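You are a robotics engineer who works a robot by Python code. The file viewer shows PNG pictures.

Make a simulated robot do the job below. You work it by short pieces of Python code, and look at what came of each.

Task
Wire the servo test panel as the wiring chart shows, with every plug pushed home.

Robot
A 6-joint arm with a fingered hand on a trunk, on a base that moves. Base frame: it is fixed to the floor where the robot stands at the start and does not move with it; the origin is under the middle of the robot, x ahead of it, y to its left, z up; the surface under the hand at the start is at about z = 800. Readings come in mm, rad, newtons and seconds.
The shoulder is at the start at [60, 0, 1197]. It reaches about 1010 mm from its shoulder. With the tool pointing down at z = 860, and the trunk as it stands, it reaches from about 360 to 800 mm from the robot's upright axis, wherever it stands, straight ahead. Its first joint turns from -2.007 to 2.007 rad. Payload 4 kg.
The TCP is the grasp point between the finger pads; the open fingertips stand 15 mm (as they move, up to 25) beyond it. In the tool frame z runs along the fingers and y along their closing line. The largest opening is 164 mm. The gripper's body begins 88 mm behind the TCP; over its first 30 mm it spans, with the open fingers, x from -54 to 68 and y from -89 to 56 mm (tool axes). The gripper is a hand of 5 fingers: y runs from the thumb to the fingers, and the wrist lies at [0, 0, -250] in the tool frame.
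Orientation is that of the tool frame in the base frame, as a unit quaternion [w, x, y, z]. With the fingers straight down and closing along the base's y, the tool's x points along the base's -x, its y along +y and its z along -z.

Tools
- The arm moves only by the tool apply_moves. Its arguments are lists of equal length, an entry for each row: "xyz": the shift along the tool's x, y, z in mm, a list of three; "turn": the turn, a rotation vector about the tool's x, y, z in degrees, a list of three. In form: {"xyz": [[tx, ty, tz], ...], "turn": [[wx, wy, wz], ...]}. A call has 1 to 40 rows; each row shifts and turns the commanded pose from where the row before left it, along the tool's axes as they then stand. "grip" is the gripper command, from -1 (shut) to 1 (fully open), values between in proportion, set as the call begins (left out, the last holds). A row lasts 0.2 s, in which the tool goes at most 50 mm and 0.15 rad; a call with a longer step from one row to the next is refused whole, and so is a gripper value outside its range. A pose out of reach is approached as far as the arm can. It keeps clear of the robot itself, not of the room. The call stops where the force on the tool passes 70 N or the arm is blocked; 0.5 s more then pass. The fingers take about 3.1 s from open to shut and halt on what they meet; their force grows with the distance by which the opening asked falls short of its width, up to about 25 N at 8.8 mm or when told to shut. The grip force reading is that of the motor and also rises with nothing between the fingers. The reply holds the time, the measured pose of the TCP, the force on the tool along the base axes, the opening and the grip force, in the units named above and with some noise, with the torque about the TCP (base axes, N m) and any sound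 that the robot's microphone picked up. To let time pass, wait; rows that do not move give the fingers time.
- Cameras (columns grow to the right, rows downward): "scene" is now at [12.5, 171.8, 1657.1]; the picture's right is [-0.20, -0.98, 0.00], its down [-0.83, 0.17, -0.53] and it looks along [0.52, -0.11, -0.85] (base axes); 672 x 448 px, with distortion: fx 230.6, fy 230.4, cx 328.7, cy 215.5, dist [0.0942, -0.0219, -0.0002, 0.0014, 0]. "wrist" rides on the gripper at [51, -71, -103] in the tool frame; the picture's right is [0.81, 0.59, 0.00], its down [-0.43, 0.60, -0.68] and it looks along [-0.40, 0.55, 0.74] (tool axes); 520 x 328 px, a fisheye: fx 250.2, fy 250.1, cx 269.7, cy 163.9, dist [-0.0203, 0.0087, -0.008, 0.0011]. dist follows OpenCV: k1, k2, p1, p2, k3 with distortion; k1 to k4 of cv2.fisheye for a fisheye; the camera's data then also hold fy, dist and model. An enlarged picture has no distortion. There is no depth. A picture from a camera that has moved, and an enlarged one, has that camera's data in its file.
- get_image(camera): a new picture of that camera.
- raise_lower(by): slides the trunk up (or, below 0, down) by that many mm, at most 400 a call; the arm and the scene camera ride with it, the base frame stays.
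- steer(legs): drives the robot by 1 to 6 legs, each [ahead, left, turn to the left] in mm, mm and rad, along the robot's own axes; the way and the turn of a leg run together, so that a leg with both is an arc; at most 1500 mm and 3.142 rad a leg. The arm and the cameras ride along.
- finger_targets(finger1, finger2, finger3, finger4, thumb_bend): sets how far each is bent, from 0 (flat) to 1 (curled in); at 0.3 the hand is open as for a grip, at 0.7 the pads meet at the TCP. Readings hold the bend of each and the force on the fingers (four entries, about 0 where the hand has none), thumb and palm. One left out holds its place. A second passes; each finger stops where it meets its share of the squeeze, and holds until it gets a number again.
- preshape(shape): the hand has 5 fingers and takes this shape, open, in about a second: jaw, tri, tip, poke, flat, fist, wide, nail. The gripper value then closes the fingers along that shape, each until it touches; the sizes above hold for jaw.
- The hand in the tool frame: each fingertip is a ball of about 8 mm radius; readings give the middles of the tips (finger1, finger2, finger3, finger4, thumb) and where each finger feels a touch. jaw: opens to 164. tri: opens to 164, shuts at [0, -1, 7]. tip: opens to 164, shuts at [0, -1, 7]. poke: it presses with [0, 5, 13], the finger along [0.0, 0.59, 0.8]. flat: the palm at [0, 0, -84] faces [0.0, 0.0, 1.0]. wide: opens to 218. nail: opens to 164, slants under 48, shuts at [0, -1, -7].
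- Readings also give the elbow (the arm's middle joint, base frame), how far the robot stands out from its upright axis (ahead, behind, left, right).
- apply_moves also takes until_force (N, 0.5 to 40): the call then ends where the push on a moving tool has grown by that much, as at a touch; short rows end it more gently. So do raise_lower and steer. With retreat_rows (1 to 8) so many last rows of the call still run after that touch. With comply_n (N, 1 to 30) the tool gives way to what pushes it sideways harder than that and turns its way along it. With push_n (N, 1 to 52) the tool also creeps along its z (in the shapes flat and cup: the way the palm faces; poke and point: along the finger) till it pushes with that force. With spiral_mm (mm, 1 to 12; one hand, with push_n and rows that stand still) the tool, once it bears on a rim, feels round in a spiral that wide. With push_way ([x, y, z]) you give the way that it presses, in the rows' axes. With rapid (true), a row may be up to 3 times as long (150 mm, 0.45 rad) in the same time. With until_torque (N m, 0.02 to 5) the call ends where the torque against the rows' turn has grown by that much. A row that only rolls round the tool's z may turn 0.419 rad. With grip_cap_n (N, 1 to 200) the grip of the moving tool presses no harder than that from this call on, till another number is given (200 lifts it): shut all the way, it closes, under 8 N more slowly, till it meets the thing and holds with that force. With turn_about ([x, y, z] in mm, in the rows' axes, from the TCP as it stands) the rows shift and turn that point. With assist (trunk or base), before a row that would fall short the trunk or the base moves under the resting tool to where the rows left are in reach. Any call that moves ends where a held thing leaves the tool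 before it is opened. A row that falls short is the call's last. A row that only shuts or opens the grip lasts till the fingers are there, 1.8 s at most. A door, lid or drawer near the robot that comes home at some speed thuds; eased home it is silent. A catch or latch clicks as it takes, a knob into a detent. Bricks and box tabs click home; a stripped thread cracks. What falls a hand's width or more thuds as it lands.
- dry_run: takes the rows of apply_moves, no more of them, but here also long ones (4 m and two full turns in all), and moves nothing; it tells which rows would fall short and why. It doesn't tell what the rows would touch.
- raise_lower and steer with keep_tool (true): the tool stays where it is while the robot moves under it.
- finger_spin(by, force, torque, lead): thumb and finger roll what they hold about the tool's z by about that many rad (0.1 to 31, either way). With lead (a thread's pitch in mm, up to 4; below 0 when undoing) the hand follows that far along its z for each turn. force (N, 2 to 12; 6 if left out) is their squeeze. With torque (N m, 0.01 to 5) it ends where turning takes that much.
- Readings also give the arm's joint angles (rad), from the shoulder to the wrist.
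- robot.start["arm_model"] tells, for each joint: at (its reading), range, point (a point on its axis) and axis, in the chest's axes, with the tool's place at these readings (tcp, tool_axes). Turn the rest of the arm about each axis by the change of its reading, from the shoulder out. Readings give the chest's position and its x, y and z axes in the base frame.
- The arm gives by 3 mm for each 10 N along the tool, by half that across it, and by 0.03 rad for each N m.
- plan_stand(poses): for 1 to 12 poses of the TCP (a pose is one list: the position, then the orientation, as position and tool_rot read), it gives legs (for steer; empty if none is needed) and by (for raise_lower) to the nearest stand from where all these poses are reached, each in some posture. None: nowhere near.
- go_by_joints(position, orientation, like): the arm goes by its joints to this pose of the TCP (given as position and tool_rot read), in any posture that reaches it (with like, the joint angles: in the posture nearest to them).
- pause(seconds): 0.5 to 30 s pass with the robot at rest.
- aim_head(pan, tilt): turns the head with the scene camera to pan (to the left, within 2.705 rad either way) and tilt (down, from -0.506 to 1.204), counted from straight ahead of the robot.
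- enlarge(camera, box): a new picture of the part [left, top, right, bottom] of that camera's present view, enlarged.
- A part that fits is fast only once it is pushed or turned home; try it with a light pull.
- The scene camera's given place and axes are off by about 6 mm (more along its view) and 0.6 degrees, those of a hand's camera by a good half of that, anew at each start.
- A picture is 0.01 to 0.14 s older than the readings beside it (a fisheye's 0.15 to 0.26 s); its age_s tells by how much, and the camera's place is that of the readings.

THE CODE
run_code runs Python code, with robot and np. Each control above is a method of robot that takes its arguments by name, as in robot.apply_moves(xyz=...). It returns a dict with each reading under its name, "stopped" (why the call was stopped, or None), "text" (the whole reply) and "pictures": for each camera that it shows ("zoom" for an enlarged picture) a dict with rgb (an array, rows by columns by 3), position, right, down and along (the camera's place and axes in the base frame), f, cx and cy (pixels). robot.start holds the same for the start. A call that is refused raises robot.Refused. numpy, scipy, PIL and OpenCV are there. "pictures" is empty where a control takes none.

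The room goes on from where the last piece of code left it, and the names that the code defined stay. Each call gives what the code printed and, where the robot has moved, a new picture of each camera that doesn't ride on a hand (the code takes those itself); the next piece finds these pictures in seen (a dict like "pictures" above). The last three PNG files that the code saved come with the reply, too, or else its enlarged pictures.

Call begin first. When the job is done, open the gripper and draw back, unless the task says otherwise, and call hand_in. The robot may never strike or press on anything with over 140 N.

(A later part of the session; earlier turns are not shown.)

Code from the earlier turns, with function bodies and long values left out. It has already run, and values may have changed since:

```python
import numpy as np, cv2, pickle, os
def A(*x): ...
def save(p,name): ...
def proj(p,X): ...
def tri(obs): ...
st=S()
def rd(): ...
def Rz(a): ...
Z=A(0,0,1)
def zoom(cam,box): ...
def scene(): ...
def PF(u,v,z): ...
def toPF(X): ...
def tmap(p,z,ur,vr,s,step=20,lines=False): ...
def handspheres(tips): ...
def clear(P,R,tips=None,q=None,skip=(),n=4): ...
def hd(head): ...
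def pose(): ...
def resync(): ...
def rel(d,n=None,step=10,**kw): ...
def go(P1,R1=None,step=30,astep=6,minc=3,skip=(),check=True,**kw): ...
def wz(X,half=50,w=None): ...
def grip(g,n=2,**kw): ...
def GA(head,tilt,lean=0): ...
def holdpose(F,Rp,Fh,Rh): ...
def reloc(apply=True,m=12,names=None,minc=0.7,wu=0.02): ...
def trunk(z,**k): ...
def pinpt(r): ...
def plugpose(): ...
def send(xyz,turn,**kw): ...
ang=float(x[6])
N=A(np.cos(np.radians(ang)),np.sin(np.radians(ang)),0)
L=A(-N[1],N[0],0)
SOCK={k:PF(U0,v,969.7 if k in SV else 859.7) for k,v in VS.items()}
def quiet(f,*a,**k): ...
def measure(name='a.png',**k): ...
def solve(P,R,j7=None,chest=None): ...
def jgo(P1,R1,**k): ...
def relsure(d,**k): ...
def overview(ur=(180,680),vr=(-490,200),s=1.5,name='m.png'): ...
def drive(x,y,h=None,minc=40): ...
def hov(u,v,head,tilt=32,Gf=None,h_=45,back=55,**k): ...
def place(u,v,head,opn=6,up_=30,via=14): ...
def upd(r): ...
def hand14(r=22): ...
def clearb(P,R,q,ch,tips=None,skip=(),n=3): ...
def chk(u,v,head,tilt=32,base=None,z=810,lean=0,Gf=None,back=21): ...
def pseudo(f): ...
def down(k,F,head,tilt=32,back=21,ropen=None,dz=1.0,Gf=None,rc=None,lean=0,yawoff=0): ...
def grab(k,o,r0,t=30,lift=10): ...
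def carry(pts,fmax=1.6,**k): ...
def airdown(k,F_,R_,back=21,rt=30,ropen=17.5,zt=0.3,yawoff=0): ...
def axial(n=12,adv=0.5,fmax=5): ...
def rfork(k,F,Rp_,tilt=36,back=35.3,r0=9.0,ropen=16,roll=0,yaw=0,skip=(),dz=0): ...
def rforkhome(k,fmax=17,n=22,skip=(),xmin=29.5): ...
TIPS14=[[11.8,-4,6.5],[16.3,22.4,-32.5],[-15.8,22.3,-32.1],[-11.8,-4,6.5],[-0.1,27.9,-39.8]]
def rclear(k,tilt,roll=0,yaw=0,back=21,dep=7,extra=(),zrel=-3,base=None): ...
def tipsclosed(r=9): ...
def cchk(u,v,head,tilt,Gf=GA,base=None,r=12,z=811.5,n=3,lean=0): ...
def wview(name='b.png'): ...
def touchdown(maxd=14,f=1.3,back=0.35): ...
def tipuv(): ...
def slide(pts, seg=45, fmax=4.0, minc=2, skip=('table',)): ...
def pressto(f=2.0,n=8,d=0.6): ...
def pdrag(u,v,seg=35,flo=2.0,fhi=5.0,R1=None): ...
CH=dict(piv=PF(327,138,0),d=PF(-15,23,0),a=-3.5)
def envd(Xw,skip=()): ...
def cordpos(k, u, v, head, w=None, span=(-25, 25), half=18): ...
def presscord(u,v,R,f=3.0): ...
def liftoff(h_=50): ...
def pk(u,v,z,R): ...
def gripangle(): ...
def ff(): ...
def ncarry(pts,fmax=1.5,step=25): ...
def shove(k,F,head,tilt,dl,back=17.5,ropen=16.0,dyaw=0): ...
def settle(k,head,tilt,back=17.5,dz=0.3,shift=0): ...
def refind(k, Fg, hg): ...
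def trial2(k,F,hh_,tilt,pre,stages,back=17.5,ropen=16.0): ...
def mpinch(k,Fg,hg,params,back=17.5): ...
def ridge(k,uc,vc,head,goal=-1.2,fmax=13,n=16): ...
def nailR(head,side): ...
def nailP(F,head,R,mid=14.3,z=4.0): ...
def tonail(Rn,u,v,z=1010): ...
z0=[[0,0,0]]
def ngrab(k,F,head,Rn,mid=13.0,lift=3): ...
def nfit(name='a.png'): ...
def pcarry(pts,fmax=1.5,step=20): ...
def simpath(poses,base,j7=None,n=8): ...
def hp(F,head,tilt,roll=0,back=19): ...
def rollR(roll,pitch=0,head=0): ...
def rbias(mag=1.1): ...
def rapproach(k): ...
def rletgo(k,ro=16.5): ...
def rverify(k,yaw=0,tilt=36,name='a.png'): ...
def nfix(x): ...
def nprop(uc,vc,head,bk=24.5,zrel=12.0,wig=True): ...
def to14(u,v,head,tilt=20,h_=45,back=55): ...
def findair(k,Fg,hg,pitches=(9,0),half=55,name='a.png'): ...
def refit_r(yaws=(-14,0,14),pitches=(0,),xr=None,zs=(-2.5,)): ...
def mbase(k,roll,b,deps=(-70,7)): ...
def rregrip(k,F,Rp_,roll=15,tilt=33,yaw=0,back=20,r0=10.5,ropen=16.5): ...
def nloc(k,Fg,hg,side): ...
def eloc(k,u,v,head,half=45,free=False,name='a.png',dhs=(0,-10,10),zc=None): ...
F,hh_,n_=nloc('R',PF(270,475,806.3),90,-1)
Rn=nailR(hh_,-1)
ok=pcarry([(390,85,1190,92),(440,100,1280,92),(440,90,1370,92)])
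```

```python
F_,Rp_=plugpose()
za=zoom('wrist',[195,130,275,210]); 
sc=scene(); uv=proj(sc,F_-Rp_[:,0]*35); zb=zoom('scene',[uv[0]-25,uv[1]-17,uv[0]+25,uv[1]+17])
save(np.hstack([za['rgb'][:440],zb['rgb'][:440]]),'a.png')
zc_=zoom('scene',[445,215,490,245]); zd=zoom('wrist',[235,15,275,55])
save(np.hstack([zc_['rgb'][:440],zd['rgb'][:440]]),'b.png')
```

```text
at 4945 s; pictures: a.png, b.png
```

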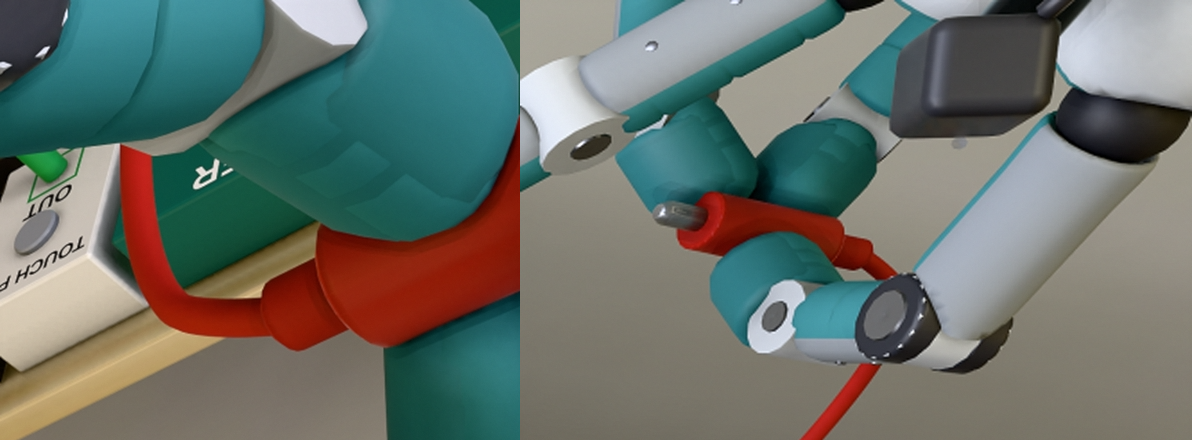

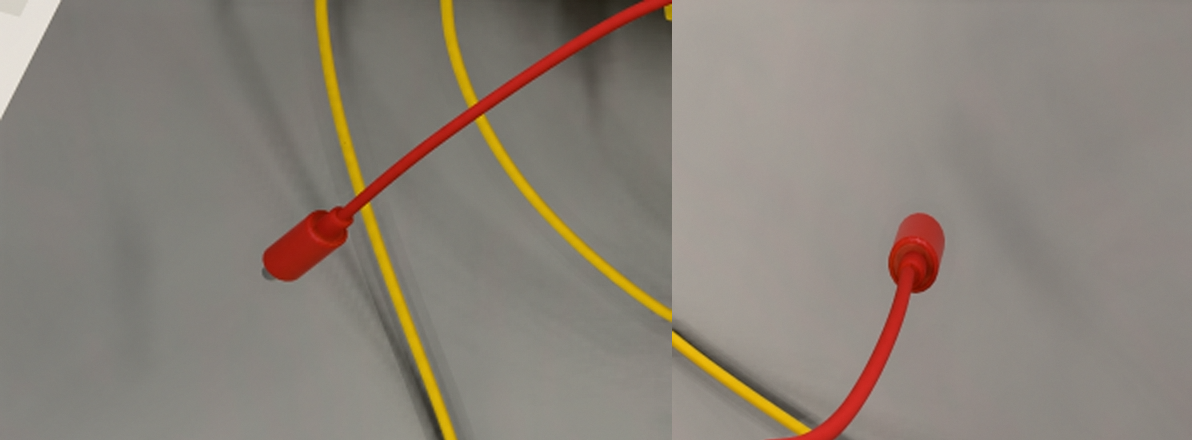

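```python
X,e=tri([(zc_,(345,217)),(zd,(912-672,270))]); print(toPF(X),e,toPF(plugpose()[0]))
ok=pcarry([(330,90,1350,92),(262,90,1345,92)])
print(st.r['joint angles'])
```

```text
[452.46  25.63 899.69] [3.9, 4.3] [ 439.94   90.69 1369.85]
(330, 90, 1350, 92)  [0.3 0.1 0.2] [2.2, 2.1, 4.3] [ 1.1 -0.5]
(262, 90, 1345, 92)  [-0.3  0.1 -0.4] [2.1, 1.7, 3.8] [ 1.  -0.6]
[0.428, 0.269, 0.0, 1.876, 0.016, 1.012, -0.581]
at 4950 s; pictures: scene
```

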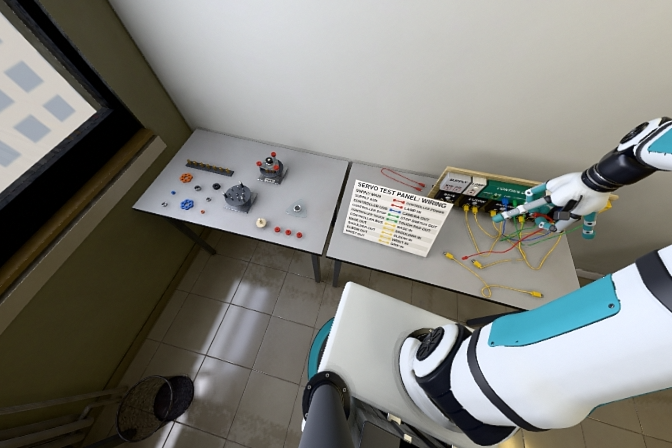

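```python
robot.pause(seconds=2); rd()
ok=pcarry([(245,120,1322,92),(245,150,1295,92),(245,200,1245,92)],step=15)
if ok:
    trunk(1320,keep_tool=True)
    ok=pcarry([(245,300,1150,92),(245,420,1020,92),(248,520,900,92),(250,570,830,92)])
z=overview(ur=(170,460),vr=(-50,660),s=1.7)
```

```text
(245, 120, 1322, 92)  [-0.  -0.1 -0.4] [2.1, 1.9, 4.1] [ 0.9 -0.5]
(245, 150, 1295, 92)  [ 0.2 -0.2 -0.4] [2.3, 2.2, 4.7] [ 0.8 -0.5]
(245, 200, 1245, 92)  [-0.1 -0.2 -0.1] [2.6, 2.1, 4.9] [ 0.7 -0.4]
trunk None [-252.0, 301.1, 1320.6]
(245, 300, 1150, 92)  [ 0.1 -0.5 -0.4] [2.4, 1.9, 4.3] [ 0.8 -0.2]
(245, 420, 1020, 92)  [ 0.2  0.  -0.3] [2.5, 1.8, 4.3] [0.4 0.1]
(248, 520, 900, 92)  [ 0.   0.7 -0.1] [2.4, 1.8, 4.3] [0.3 0.3]
(250, 570, 830, 92)  [-0.1  0.1 -0.2] [2.4, 1.9, 4.2] [0.2 0.4]
at 4975 s; pictures: scene, m.png
```

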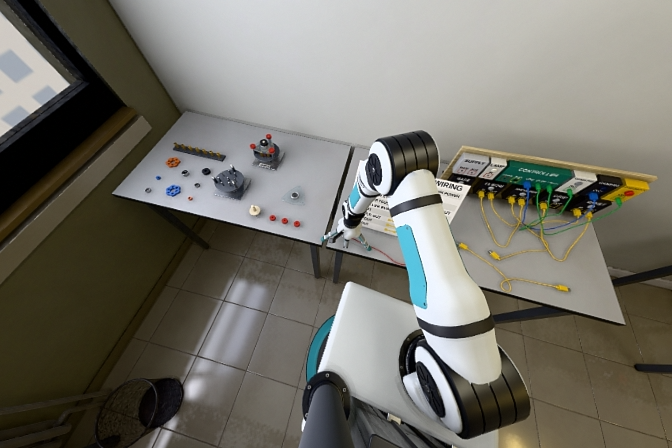

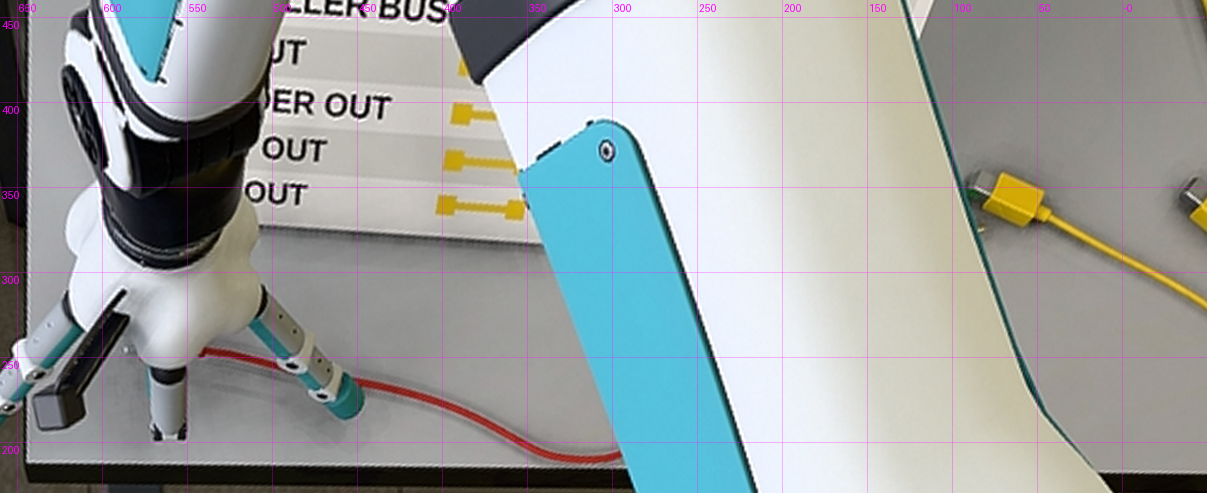

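```python
ok=pcarry([(262,605,825,92)])
w=wview()
```

```text
(262, 605, 825, 92)  [ 0.2 -0.2  0.1] [2.4, 1.9, 4.2] [0.3 0.5]
at 4976 s; pictures: scene, b.png
```

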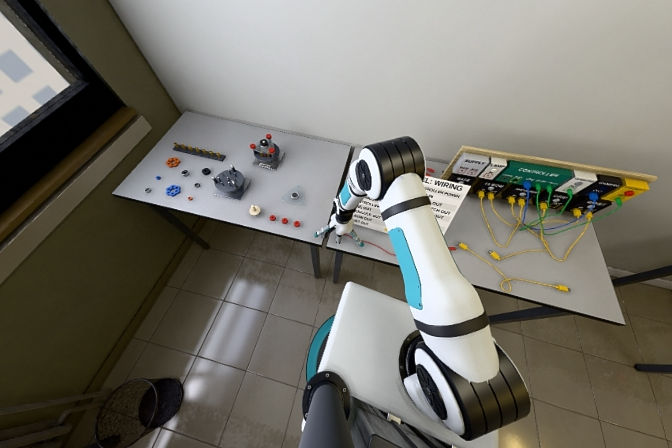

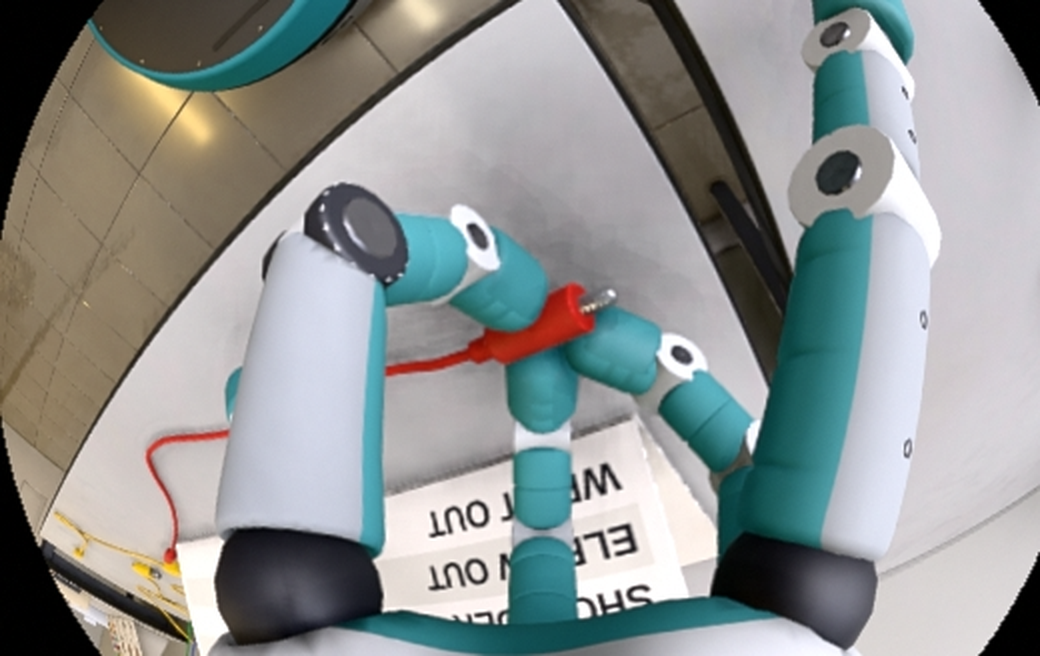

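```python
def ndown(lift=45):
    r=quiet(rel,-Z*40,step=2,until_force=2.5); rd()
    print(r['stopped'],np.round(toPF(plugpose()[0]),1),st.r['mean force'])
    send(z0*2,z0*2,grip=-0.78,grip_cap_n=200); rd(); relsure(Z*8,step=3); grip(-0.66); relsure(Z*lift,step=10); rd()
ndown()
go(PF(240,520,1050),pose()[1]); go(PF(260,-60,1100),pose()[1]); rd()
z=overview(ur=(170,460),vr=(-50,660),s=1.7)
```

```text
stopped in row 9: the force on the tool changed by as much as was asked; the commanded pose now lies on the row's line, as far along as the tool got [260.5 605.2 811.4] [-0.1, 0.46, 0.77]
at 4992 s; pictures: scene, m.png
```

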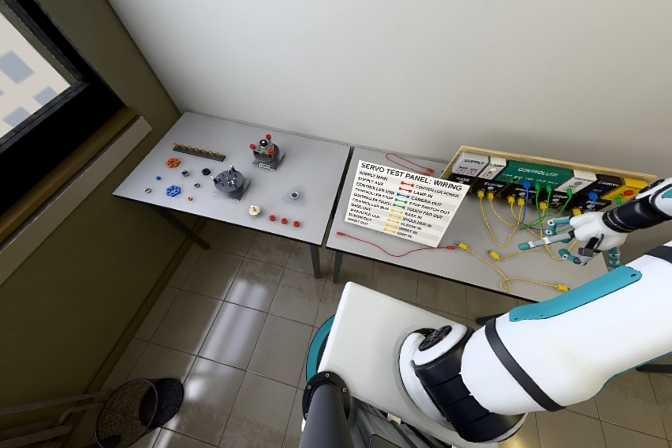

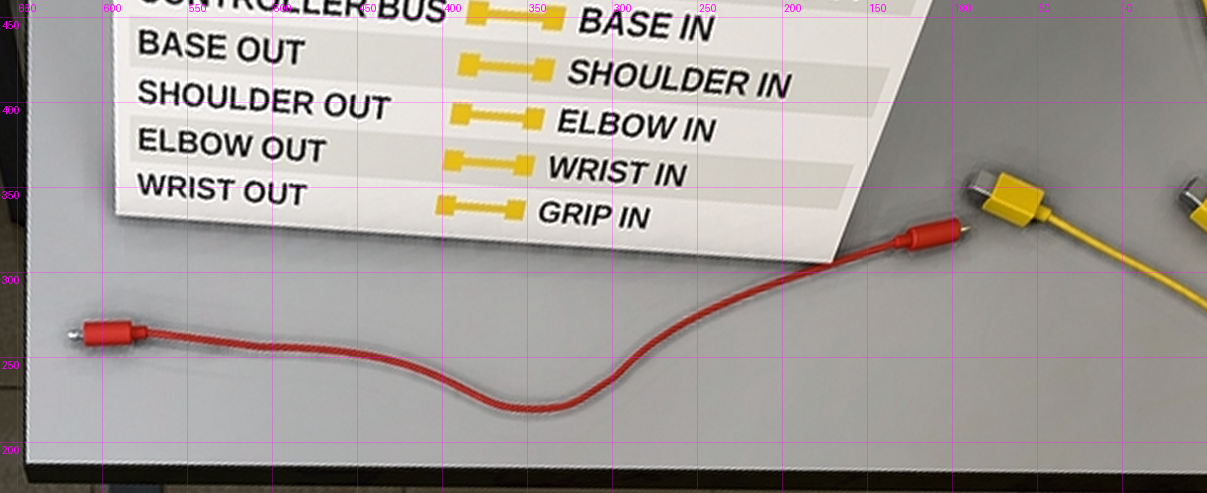

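```python
go(PF(260,-60,1130),pose()[1]); hand14(20)
drive(-200,-340,0)
print(toPF(pose()[0]))
for b in ([-200,-340,1150],[-200,-340,1030],[-130,-340,1030],[-200,-200,1150]):
    print(b,chk(269,-305,-89,tilt=32,base=b)[:2])
def bclear(k,tilt,yaw=0,lean=0,back=22,dep=7,base=None,n=3):
    R=GA(yaw,tilt,lean); F_=SOCK[k]+N*(dep-12.3); G=F_-N*back+Z*3.8; P=G-R@pinpt(15.6)
    ch=A(st.r['chest position']) if base is None else A(base)
    m,q=solve(P,R,chest=ch)
    if q is None: return m,None
    return round(m,2),np.round(q,1),clearb(P,R,q,ch,TIPS14,n=n)
for k in ('BI','BO'):
  for tilt,yaw in ((32,0),(32,6),(32,10),(28,0),(24,0),(36,0)):
    print(k,tilt,yaw,bclear(k,tilt,yaw,base=[-110,-340,1030]))
```

```text
drive None [-193.7, -334.3, -0.001]
[ 251.09 -698.4  1132.08]
[-200, -340, 1150] (0.61, array([-0.49,  0.77,  0.  ,  1.94, -0.75,  0.81, -0.57]))
[-200, -340, 1030] (0.43, array([-0.49,  0.49,  0.  ,  2.  , -0.64,  0.98, -0.75]))
[-130, -340, 1030] (0.37, array([-0.57,  0.37,  0.  ,  2.2 , -0.63,  0.94, -0.65]))
[-200, -200, 1150] (0.47, array([-0.2 ,  0.7 ,  0.  ,  2.1 , -1.03,  0.67, -0.56]))
BI 32 0 (0.58, array([-0.8,  1. ,  0. ,  0.9, -0.5,  0.8, -2.2]), [(-28.0, 'chart', 'wrist'), (12.4, 'knob', 'f5l0'), (12.4, 'upper', 'cam')])
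BI 32 6 (0.65, array([-0.8,  1. ,  0. ,  1. , -0.4,  0.8, -2.3]), [(-15.1, 'chart', 'wrist'), (7.0, 'upper', 'cam'), (12.5, 'knob', 'f5l0')])
BI 32 10 (0.61, array([-0.8,  1. ,  0. ,  1. , -0.4,  0.7, -2.4]), [(-6.1, 'chart', 'wrist'), (3.3, 'upper', 'cam'), (11.4, 'knob', 'f1l1')])
BI 28 0 (0.49, array([-0.8,  1.1,  0. ,  0.8, -0.4,  0.9, -2.3]), [(-19.9, 'chart', 'wrist'), (3.1, 'upper', 'cam'), (9.4, 'knob', 'f5l0')])
BI 24 0 (0.38, array([-0.8,  1.1,  0. ,  0.7, -0.3,  1. , -2.4]), [(-7.6, 'chart', 'wrist'), (-6.2, 'upper', 'cam'), (6.5, 'knob', 'f5l0')])
BI 36 0 (0.65, array([-0.8,  1. ,  0. ,  1. , -0.6,  0.8, -2.1]), [(-26.4, 'chart', 'wrist'), (15.5, 'knob', 'f5l0'), (19.8, 'lower', 'f1l2')])
BO 32 0 (0.67, array([-0.8,  0.9,  0. ,  1.1, -0.5,  0.7, -2.2]), [(3.4, 'lamp', 'cam'), (9.1, 'chart', 'wrist'), (11.9, 'knob', 'f5l0')])
BO 32 6 (0.69, array([-0.7,  0.9,  0. ,  1.1, -0.4,  0.7, -2.3]), [(-2.0, 'lamp', 'cam'), (7.0, 'upper', 'cam'), (11.9, 'knob', 'f5l0')])
BO 32 10 (0.59, array([-0.7,  0.9,  0. ,  1.2, -0.4,  0.6, -2.4]), [(-5.7, 'lamp', 'cam'), (3.3, 'upper', 'cam'), (11.9, 'knob', 'f5l0')])
BO 28 0 (0.58, array([-0.7,  1. ,  0. ,  1. , -0.4,  0.8, -2.3]), [(-5.9, 'lamp', 'cam'), (3.1, 'upper', 'cam'), (8.8, 'knob', 'f5l0')])
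BO 24 0 (0.49, array([-0.7,  1. ,  0. ,  0.9, -0.3,  0.9, -2.4]), [(-15.2, 'lamp', 'cam'), (-6.2, 'upper', 'cam'), (5.8, 'knob', 'f5l0')])
BO 36 0 (0.74, array([-0.8,  0.9,  0. ,  1.1, -0.6,  0.7, -2.1]), [(9.8, 'chart', 'wrist'), (12.7, 'lamp', 'cam'), (15.1, 'knob', 'f5l0')])
at 5006 s; pictures: scene
```

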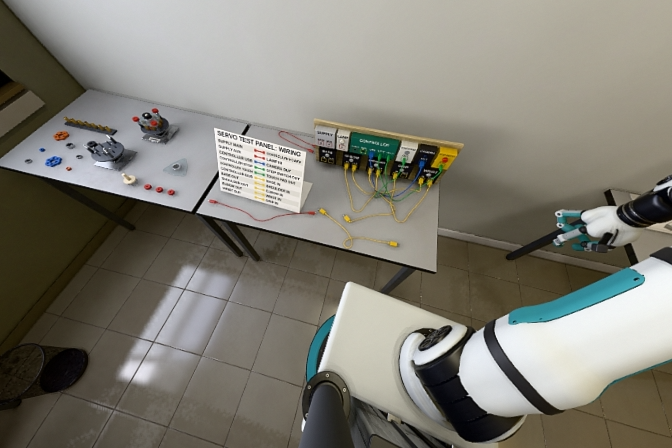

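```python
jgo(PF(330,-300,1080),GA(-45,32)); rd()
print(pseudo(clear)); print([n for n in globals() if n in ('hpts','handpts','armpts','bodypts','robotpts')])
print(CH)
print(robot.start['arm_model'])
```

```text
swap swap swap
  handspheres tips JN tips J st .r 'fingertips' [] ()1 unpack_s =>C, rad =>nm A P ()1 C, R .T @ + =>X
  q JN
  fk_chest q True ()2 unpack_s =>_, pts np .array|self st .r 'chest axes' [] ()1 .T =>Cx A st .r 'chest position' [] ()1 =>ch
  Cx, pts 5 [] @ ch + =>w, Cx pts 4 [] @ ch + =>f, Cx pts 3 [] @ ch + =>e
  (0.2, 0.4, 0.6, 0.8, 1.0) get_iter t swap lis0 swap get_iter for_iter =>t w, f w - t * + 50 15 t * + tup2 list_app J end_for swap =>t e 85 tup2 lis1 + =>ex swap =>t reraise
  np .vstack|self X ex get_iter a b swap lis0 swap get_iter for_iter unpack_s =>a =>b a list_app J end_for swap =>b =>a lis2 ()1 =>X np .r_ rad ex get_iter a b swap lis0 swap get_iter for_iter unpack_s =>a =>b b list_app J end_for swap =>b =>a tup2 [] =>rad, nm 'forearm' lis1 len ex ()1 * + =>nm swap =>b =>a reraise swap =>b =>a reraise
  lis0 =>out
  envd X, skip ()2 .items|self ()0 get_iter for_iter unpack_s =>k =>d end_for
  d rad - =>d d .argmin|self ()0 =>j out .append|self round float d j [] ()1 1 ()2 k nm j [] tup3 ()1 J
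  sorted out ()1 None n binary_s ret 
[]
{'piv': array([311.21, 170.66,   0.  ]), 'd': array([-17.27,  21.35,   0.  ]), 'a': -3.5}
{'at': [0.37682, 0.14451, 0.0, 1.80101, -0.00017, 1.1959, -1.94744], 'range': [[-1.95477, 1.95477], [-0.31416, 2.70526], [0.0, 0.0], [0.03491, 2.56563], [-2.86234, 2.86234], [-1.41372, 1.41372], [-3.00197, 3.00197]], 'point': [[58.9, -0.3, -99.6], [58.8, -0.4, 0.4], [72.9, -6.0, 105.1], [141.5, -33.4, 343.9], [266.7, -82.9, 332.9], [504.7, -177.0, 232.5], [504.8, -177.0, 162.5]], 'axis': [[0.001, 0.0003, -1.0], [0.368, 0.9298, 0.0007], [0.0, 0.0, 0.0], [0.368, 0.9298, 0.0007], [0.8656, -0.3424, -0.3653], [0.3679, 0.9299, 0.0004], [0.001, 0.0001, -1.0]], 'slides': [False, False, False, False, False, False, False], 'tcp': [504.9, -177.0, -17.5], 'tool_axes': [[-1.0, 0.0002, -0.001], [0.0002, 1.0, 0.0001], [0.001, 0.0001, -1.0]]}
at 5012 s; pictures: scene
```

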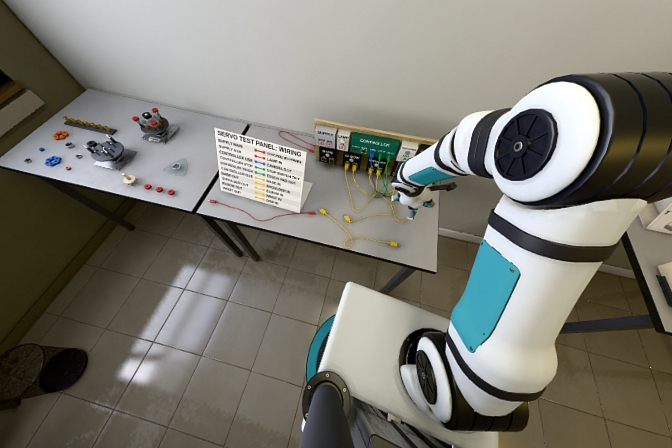

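```python
print(pseudo(handspheres))
r=robot.steer(legs=[[70,0,0]],keep_tool=True); upd(r); rd(); resync()
trunk(1100,keep_tool=True)
Rg=GA(0,34)
jgo(PF(480,30,960),Rg); rd(); print(st.r['joint angles'],clear(*pose())[:3])
print(pseudo(reloc))
reloc()
w=wview()
```

```text
swap swap swap
  lis0 =>out
  range 1 6 ()2 get_iter for_iter =>i end_for
  fingerpts i, tips i 1 - [] ()2 =>p
  enumerate zip p None -1 binary_s p 1 None binary_s ()2 ()1 get_iter for_iter unpack_s =>j unpack_s =>a, b end_for
  np .linspace|self 0 1 j 0 bool(==) JF 7 J 4 ()3 get_iter for_iter =>t, out .append|self a, b a - t * + j 0 bool(==) JF 10 J j 1 bool(==) JF 9 J 8.5 'f' i format_s 'l' j format_s str4 tup3 ()1 J end_for J
  out .append|self edir i ()1 38 * Z -100 * + 18 'palm' tup3 ()1 out .append|self edir i ()1 20 * Z -122 * + 20 'palm' tup3 ()1 J
  range -140 -225 -20 ()3 get_iter for_iter =>z, out .append|self A 0 0 z ()3 36 'neck' tup3 ()1 J end_for
  out .append|self A 0 0 -250 ()3 55 'wrist' tup3 ()1
  out .append|self A 52 -73 -108 ()3 18 'cam' tup3 ()1 out .append|self A 40 -56 -118 ()3 14 'cam' tup3 ()1
  np .array|self out get_iter o swap lis0 swap get_iter for_iter =>o, o 0 [] list_app J end_for swap =>o ()1 A out get_iter o swap lis0 swap get_iter for_iter =>o, o 1 [] list_app J end_for swap =>o ()1 out get_iter o swap lis0 swap get_iter for_iter =>o, o 2 [] list_app J end_for swap =>o tup3 ret  swap =>o reraise swap =>o reraise swap =>o reraise
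trunk None [-129.9, -333.7, 1100.2]
[-0.775, 0.557, 0.0, 1.658, -0.726, 0.557, -1.913] [(67.5, 'chart', 'f4l0'), (120.1, 'lamp', 'f5l0'), (127.7, 'upper', 'f1l2')]
  swap
  sockobs names, minc m ()3 unpack_s =>w =>ob w 'position' [] =>p
  ob to_bool JT print 'no sockets seen' ()1 ret None
  ob p wu tup3 <fn> set_func =>f
  least_squares f np .zeros|self 3 ()1 'soft_l1' 0.5 ('loss', 'f_scale') ()4 =>s, f s .x ()1 None -3 binary_s =>r
  print 'reloc' s .x 'rms %.2f' r .std|self ()0 % ob get_iter k d c z swap lis0 swap get_iter for_iter unpack_s =>k, d =>c, z k round c 2 ()2 tup2 list_app J end_for swap =>z =>c =>d =>k ()4 swap =>z =>c =>d =>k reraise
  apply to_bool JF shiftworld PF s .x ()0 ()1
  s .x ret 
reloc [-0.23  0.55  0.05] rms 0.02 [('MAIN', 0.78), ('AUX', 0.77), ('BI', 0.89), ('BO', 0.89)]
at 5023 s; pictures: scene, b.png
```

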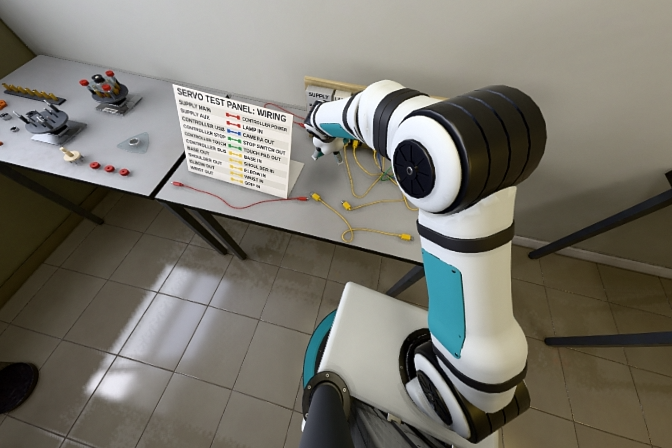

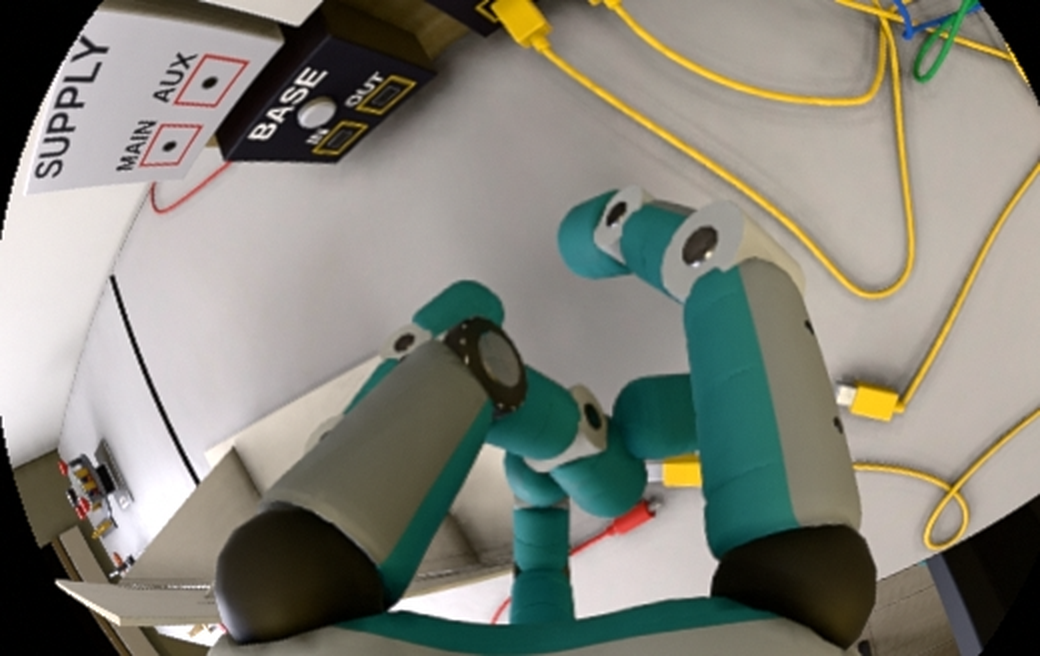

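```python
Cg=PF(463,152,1062); obsC=[]
ims=[]
for p in ((440,60,1100),(370,90,1130),(430,130,1150)):
    go(PF(*p),GA(0,34)); rd()
    zz=wz(Cg,25); obsC.append(zz); ims.append(cv2.resize(zz['rgb'],(420,420)))
save(np.hstack(ims),'a.png')
```

```text
at 5028 s; pictures: scene, a.png
```

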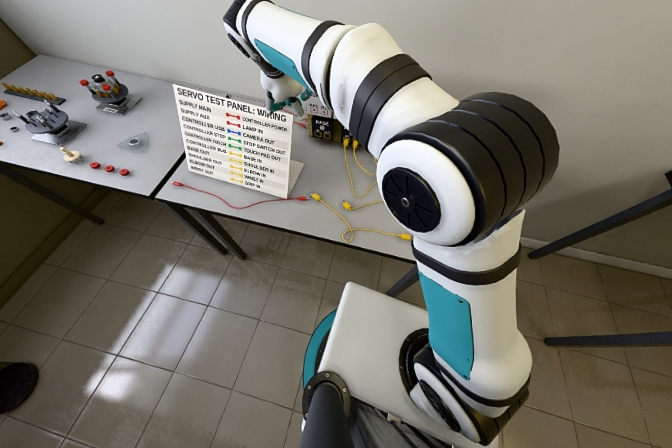

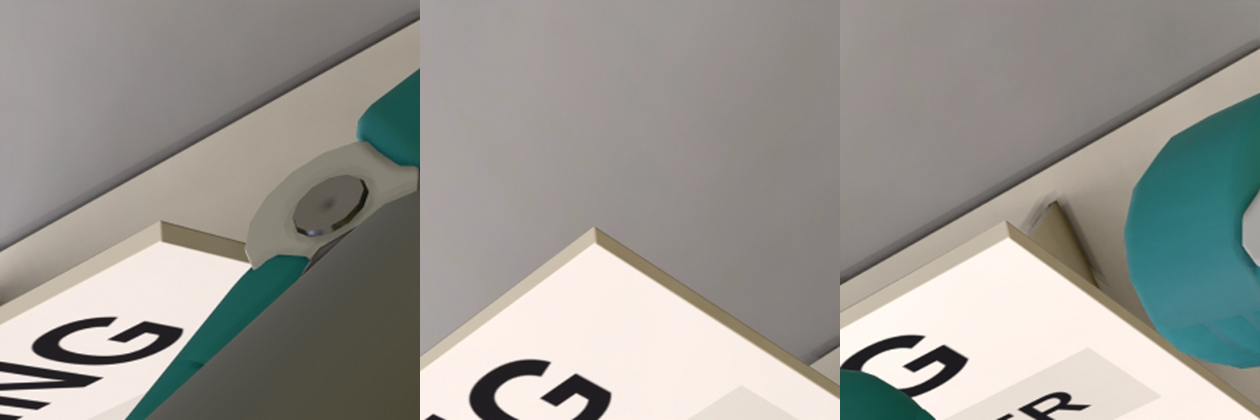

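```python
s_=520/420
X,e=tri([(obsC[0],(161*s_,241*s_)),(obsC[1],((595-420)*s_,242*s_)),(obsC[2],((1006-840)*s_,236*s_))]); print(toPF(X),e)
X2,e=tri([(obsC[0],(162*s_,221*s_)),(obsC[1],((595-420)*s_,227*s_)),(obsC[2],((1007-840)*s_,221*s_))]); print(toPF(X2),e)
for d in ((0,0,0),(0,-10,0),(0,0,10),(10,0,0),(-10,0,0)):
    print(d,envd(A([X+PF(*d)]))['chart'])
```

```text
[ 462.38  157.41 1066.99] [5.1, 6.2, 1.6]
[ 464.44  156.71 1065.88] [5.4, 4.8, 0.6]
(0, 0, 0) [3.25]
(0, -10, 0) [6.16]
(0, 0, 10) [13.12]
(10, 0, 0) [8.17]
(-10, 0, 0) [9.29]
at 5028 s; pictures: none, as the robot has not moved
```

```python
go(PF(440,40,1100),GA(0,34)); go(PF(480,20,960),GA(0,34)); go(PF(560,60,880),GA(0,34)); rd()
print(clear(*pose(),None,A(st.r['joint angles']))[:3],st.r['joint angles'])
def wristpic(name='a.png',half=45):
    P,R=pose(); W=P+R@A([0,0,-250.]); sc=scene(); uv=proj(sc,W)
    zz=zoom('scene',[uv[0]-half,uv[1]-half*2/3,uv[0]+half,uv[1]+half*2/3]); im=np.ascontiguousarray(zz['rgb']).copy()
    for zt,rr in ((-250,55),(-250,45),(-200,36),(-160,36),(-100,54)):
        c=P+R@A([0,0,zt]); uv=proj(zz,c); d=np.linalg.norm(c-zz['position'])
        cv2.circle(im,(int(uv[0]),int(uv[1])),int(zz['f']*rr/d),(255,0,255),1)
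    uv=proj(zz,CC); cv2.circle(im,(int(uv[0]),int(uv[1])),4,(0,255,0),-1)
    save(cv2.resize(im,None,fx=1.6,fy=1.6),name)
CC=X.copy()
wristpic()
```

```text
[(29.0, 'plugEI', 'f1l2'), (41.0, 'lamp', 'cam'), (42.1, 'knob', 'f4l1')] [-0.731, 0.89, 0.0, 1.307, -0.681, 0.548, -1.99]
at 5032 s; pictures: scene, a.png
```

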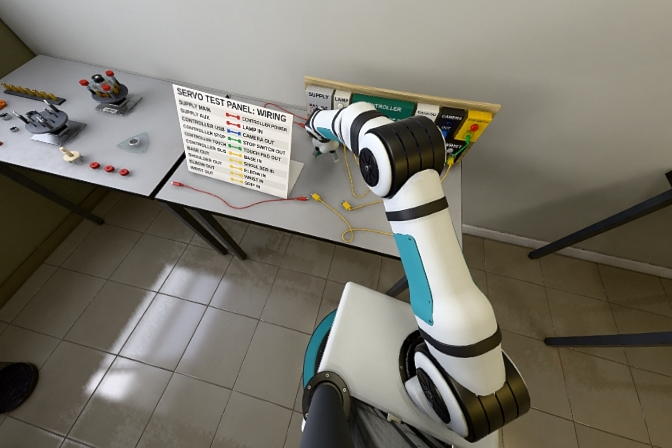

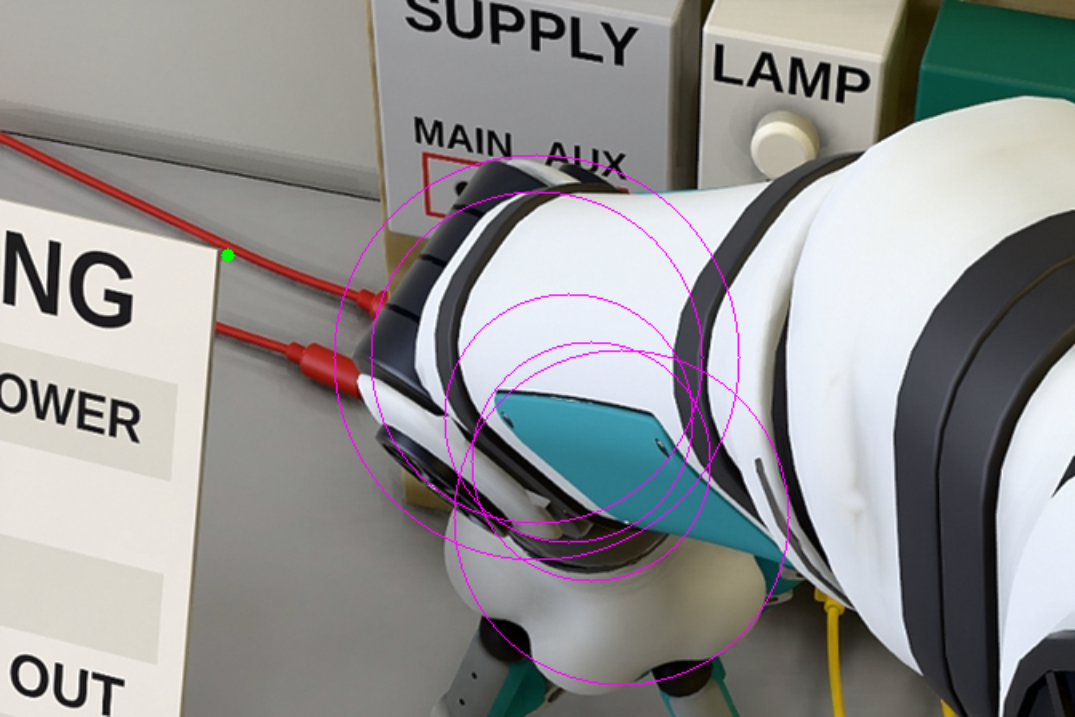

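```python
CH['d']=CH['d']+L*4.0
go(PF(480,0,980),GA(0,34)); 
r=robot.steer(legs=[[-60,0,0]],keep_tool=True); upd(r); rd(); resync()
trunk(1150,keep_tool=True)
jgo(PF(330,-230,960),GA(-80,32))
hov(269,-305,-89,tilt=32)
F,hh_,_=eloc('Y',269,-305,-89)
```

```text
trunk None [-185.2, -332.5, 1149.3]
eloc [ 269.  -304.6  804.1] [-88.9   2.7   0.1] 321 0.02
at 5044 s; pictures: scene, a.png
```

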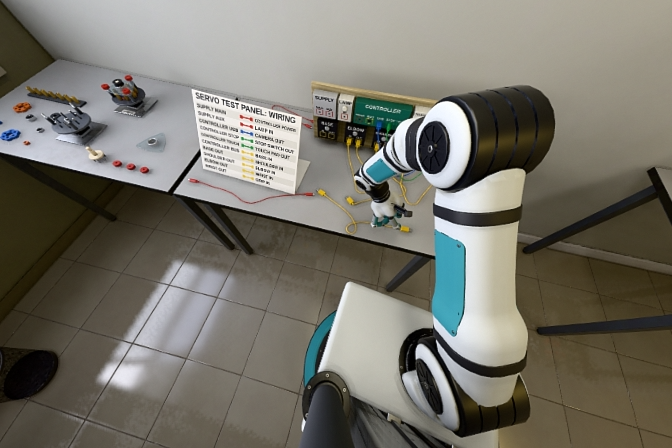

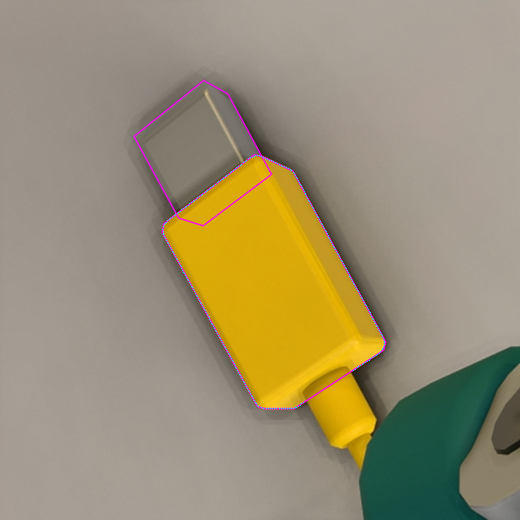

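```python
o=down('Y',F,hh_,tilt=32,back=20,lean=1.5,yawoff=9,dz=0.5)
rd(); grab('Y',o,12.3,t=32,lift=10)
def relang():
    # hand pose when plug is square to the panel: wrist offset and tilt
    P,R=holdpose(SOCK['BI']-N*5,Rz(ang),st.Fh,st.Rh); W=toPF(P+R@A([0,0,-250.])); a=toPF(R[:,2])
    print('wrist',np.round(W,1),'tilt',round(np.degrees(np.arctan2(a[0],-a[2])),1),'pinch line',np.round(np.degrees(np.arcsin(toPF(R[:,0])[[0,2]])),1))
relang()
for i in range(2):
    robot.pause(seconds=8); rd(); measure(); relang()
```

```text
touch z [810.3 810.1] (2.9, 0.1) pre [20.75 -0.07 -3.28] 273 0.018
[14.3, 0.0, 0.1, 6.5] [16.1 42.2 20.6] [-15.8  43.5  18.9] [14.2, -4.9, 9.0] [-14.0, -2.8, 7.8] [-0.52, -0.2, 4.87]
[14.4, 0.0, 0.0, 7.1] [16.1 42.2 20.6] [-15.8  43.5  18.9] [14.6, -3.6, 7.6] [-14.2, -7.4, 7.4] [-0.61, -2.32, 6.92]
[9.3, 0.0, 0.0, 9.4] [16.1 42.2 20.6] [-15.8  43.5  18.9] [14.1, -8.7, 8.0] [-14.2, -8.4, 9.1] [0.14, -0.18, -0.05]
[9.4, 0.1, 0.1, 9.4] [16.1 42.2 20.6] [-15.8  43.5  18.9] [14.1, -8.7, 8.0] [-14.2, -8.4, 9.1] [-0.09, -0.17, 0.15]
plug [ 271.06 -307.54  815.96] hpr [-86.2    0.26   1.88] from pinch [18.77  0.5  -3.98] n 140 0.017 F (9.4, 9.4)
wrist [ 458.3  115.3 1078.6] tilt 31.8 pinch line [6.2 0.3]
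plug [ 271.06 -307.55  815.99] hpr [-86.21   0.15   1.89] from pinch [18.77  0.5  -3.99] n 139 0.016 F (9.4, 9.3)
wrist [ 458.7  115.3 1078.9] tilt 31.7 pinch line [6.2 0.3]
plug [ 271.06 -307.54  815.99] hpr [-86.21   0.17   1.86] from pinch [18.77  0.5  -3.98] n 139 0.02 F (9.3, 9.4)
wrist [ 458.7  115.2 1078.8] tilt 31.7 pinch line [6.2 0.2]
at 5073 s; pictures: scene, a.png
```

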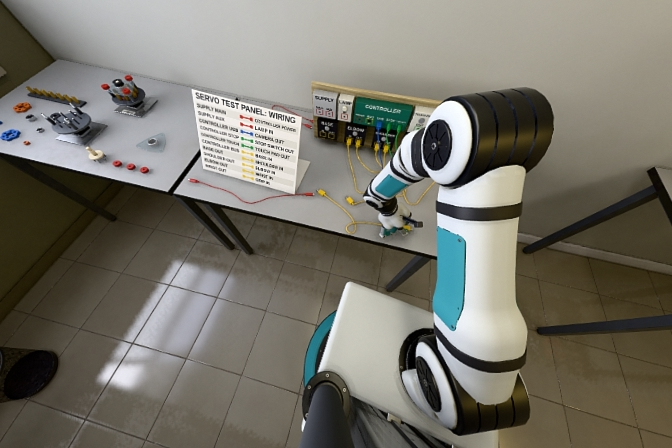

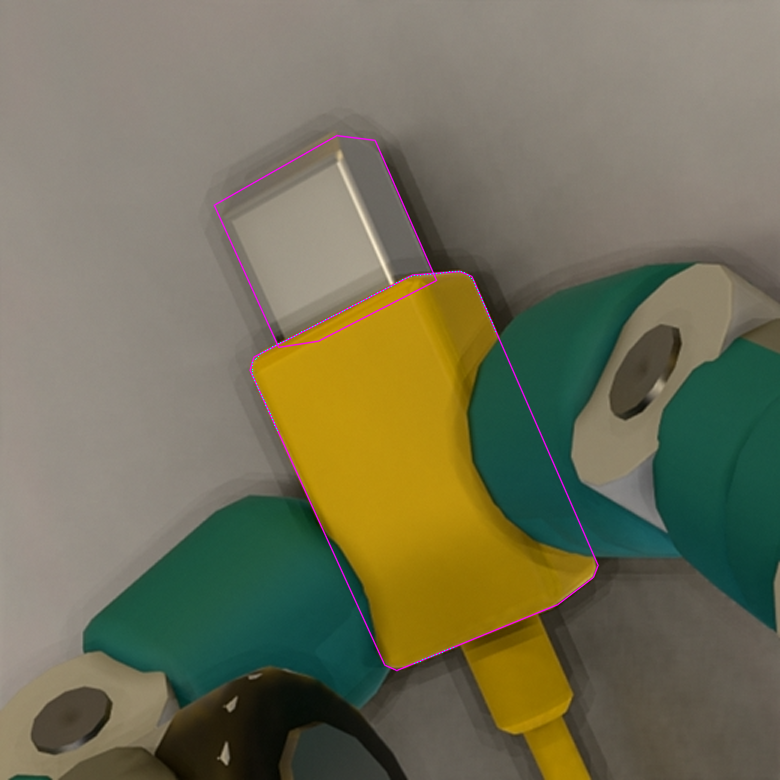

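```python
ok=carry([(235,-300,835,-90,0)])
zz=wz(PF(190,-330,800),70)
save(tmap(zz,799.8,(160,260),(-400,-270),8,5,False),'a.png')
```

```text
(235, -300, 835, -90, 0) F [-0.2 -0.3 -0.4] (9.4, 9.4)
at 5075 s; pictures: scene, a.png
```

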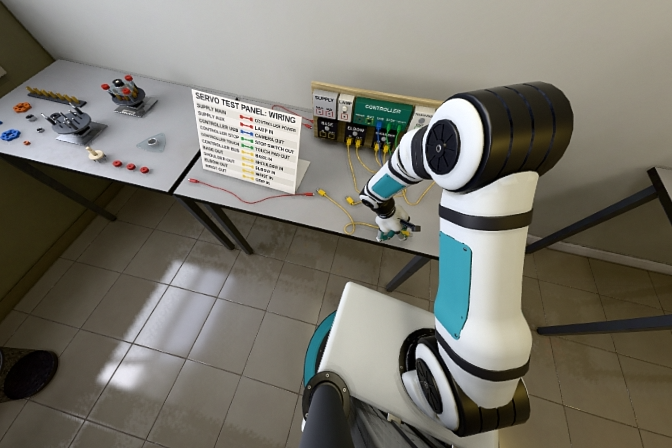

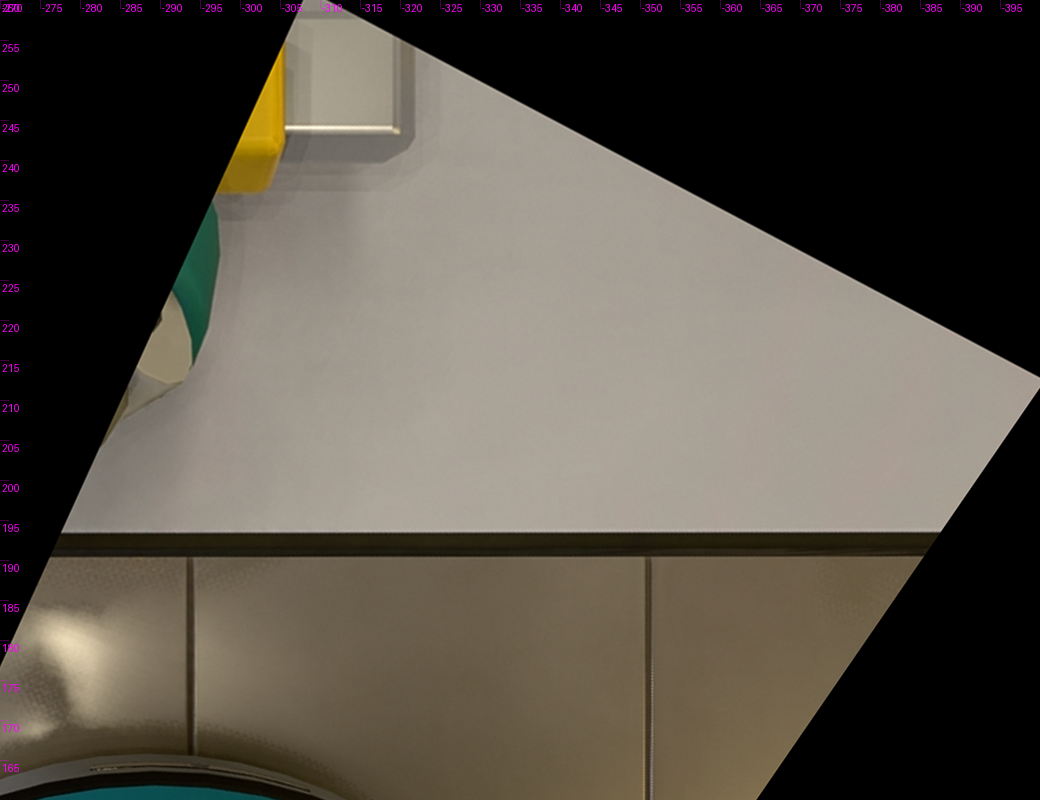

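```python
measure(name=None)
ok=carry([(206,-335,830,-93,0)])
measure(name=None)
place(201.5,-337,-92,opn=4,up_=25,via=10); rd()
F,hh_,Rq=eloc('Y',201.5,-337,-92,free=True)
```

```text
plug [ 235.08 -299.92  834.98] hpr [-90.03  -0.04   0.04] from pinch [18.83  0.58 -4.1 ] n 139 0.018 F (9.4, 9.4)
(206, -335, 830, -93, 0) F [-0.3  0.2 -0.2] (9.4, 9.4)
plug [ 206.1  -334.93  830.47] hpr [-92.7    0.03   0.21] from pinch [18.83  0.55 -4.11] n 140 0.019 F (9.4, 9.4)
eloc [ 192.2 -331.5  808. ] [-107.    -2.8    0.1] 96 0.011
at 5081 s; pictures: scene, a.png
```

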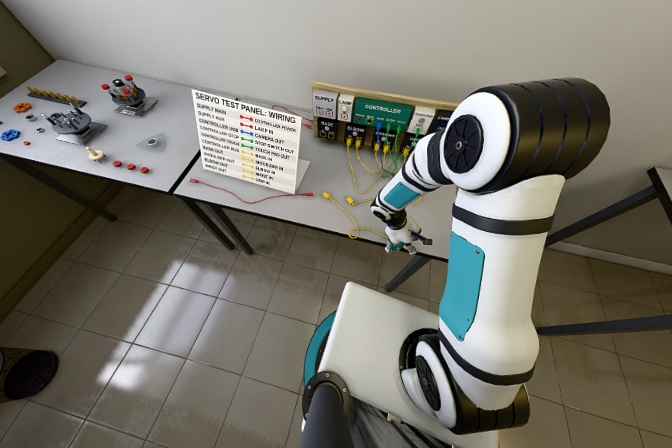

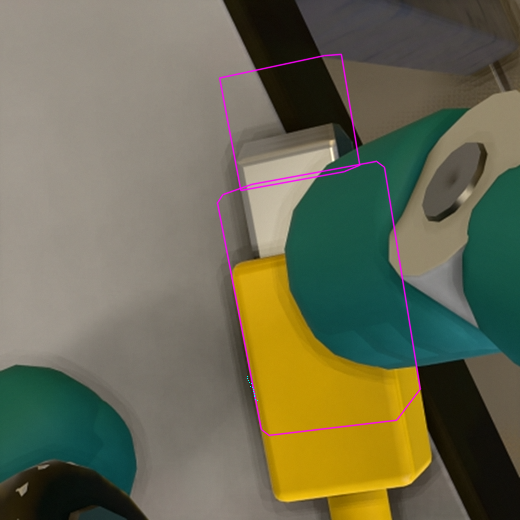

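```python
rel(-hd(-100)*45+Z*10,step=10); rd()
F,hh_,Rq=eloc('Y',194,-321,-107,free=True)
zz=wz(F,70)
save(tmap(zz,799.8,(160,260),(-380,-250),8,5,False),'b.png')
```

```text
eloc [ 194.6 -324.2  806.1] [-105.1    3.1    0.4] 346 0.023
at 5084 s; pictures: scene, a.png, b.png
```

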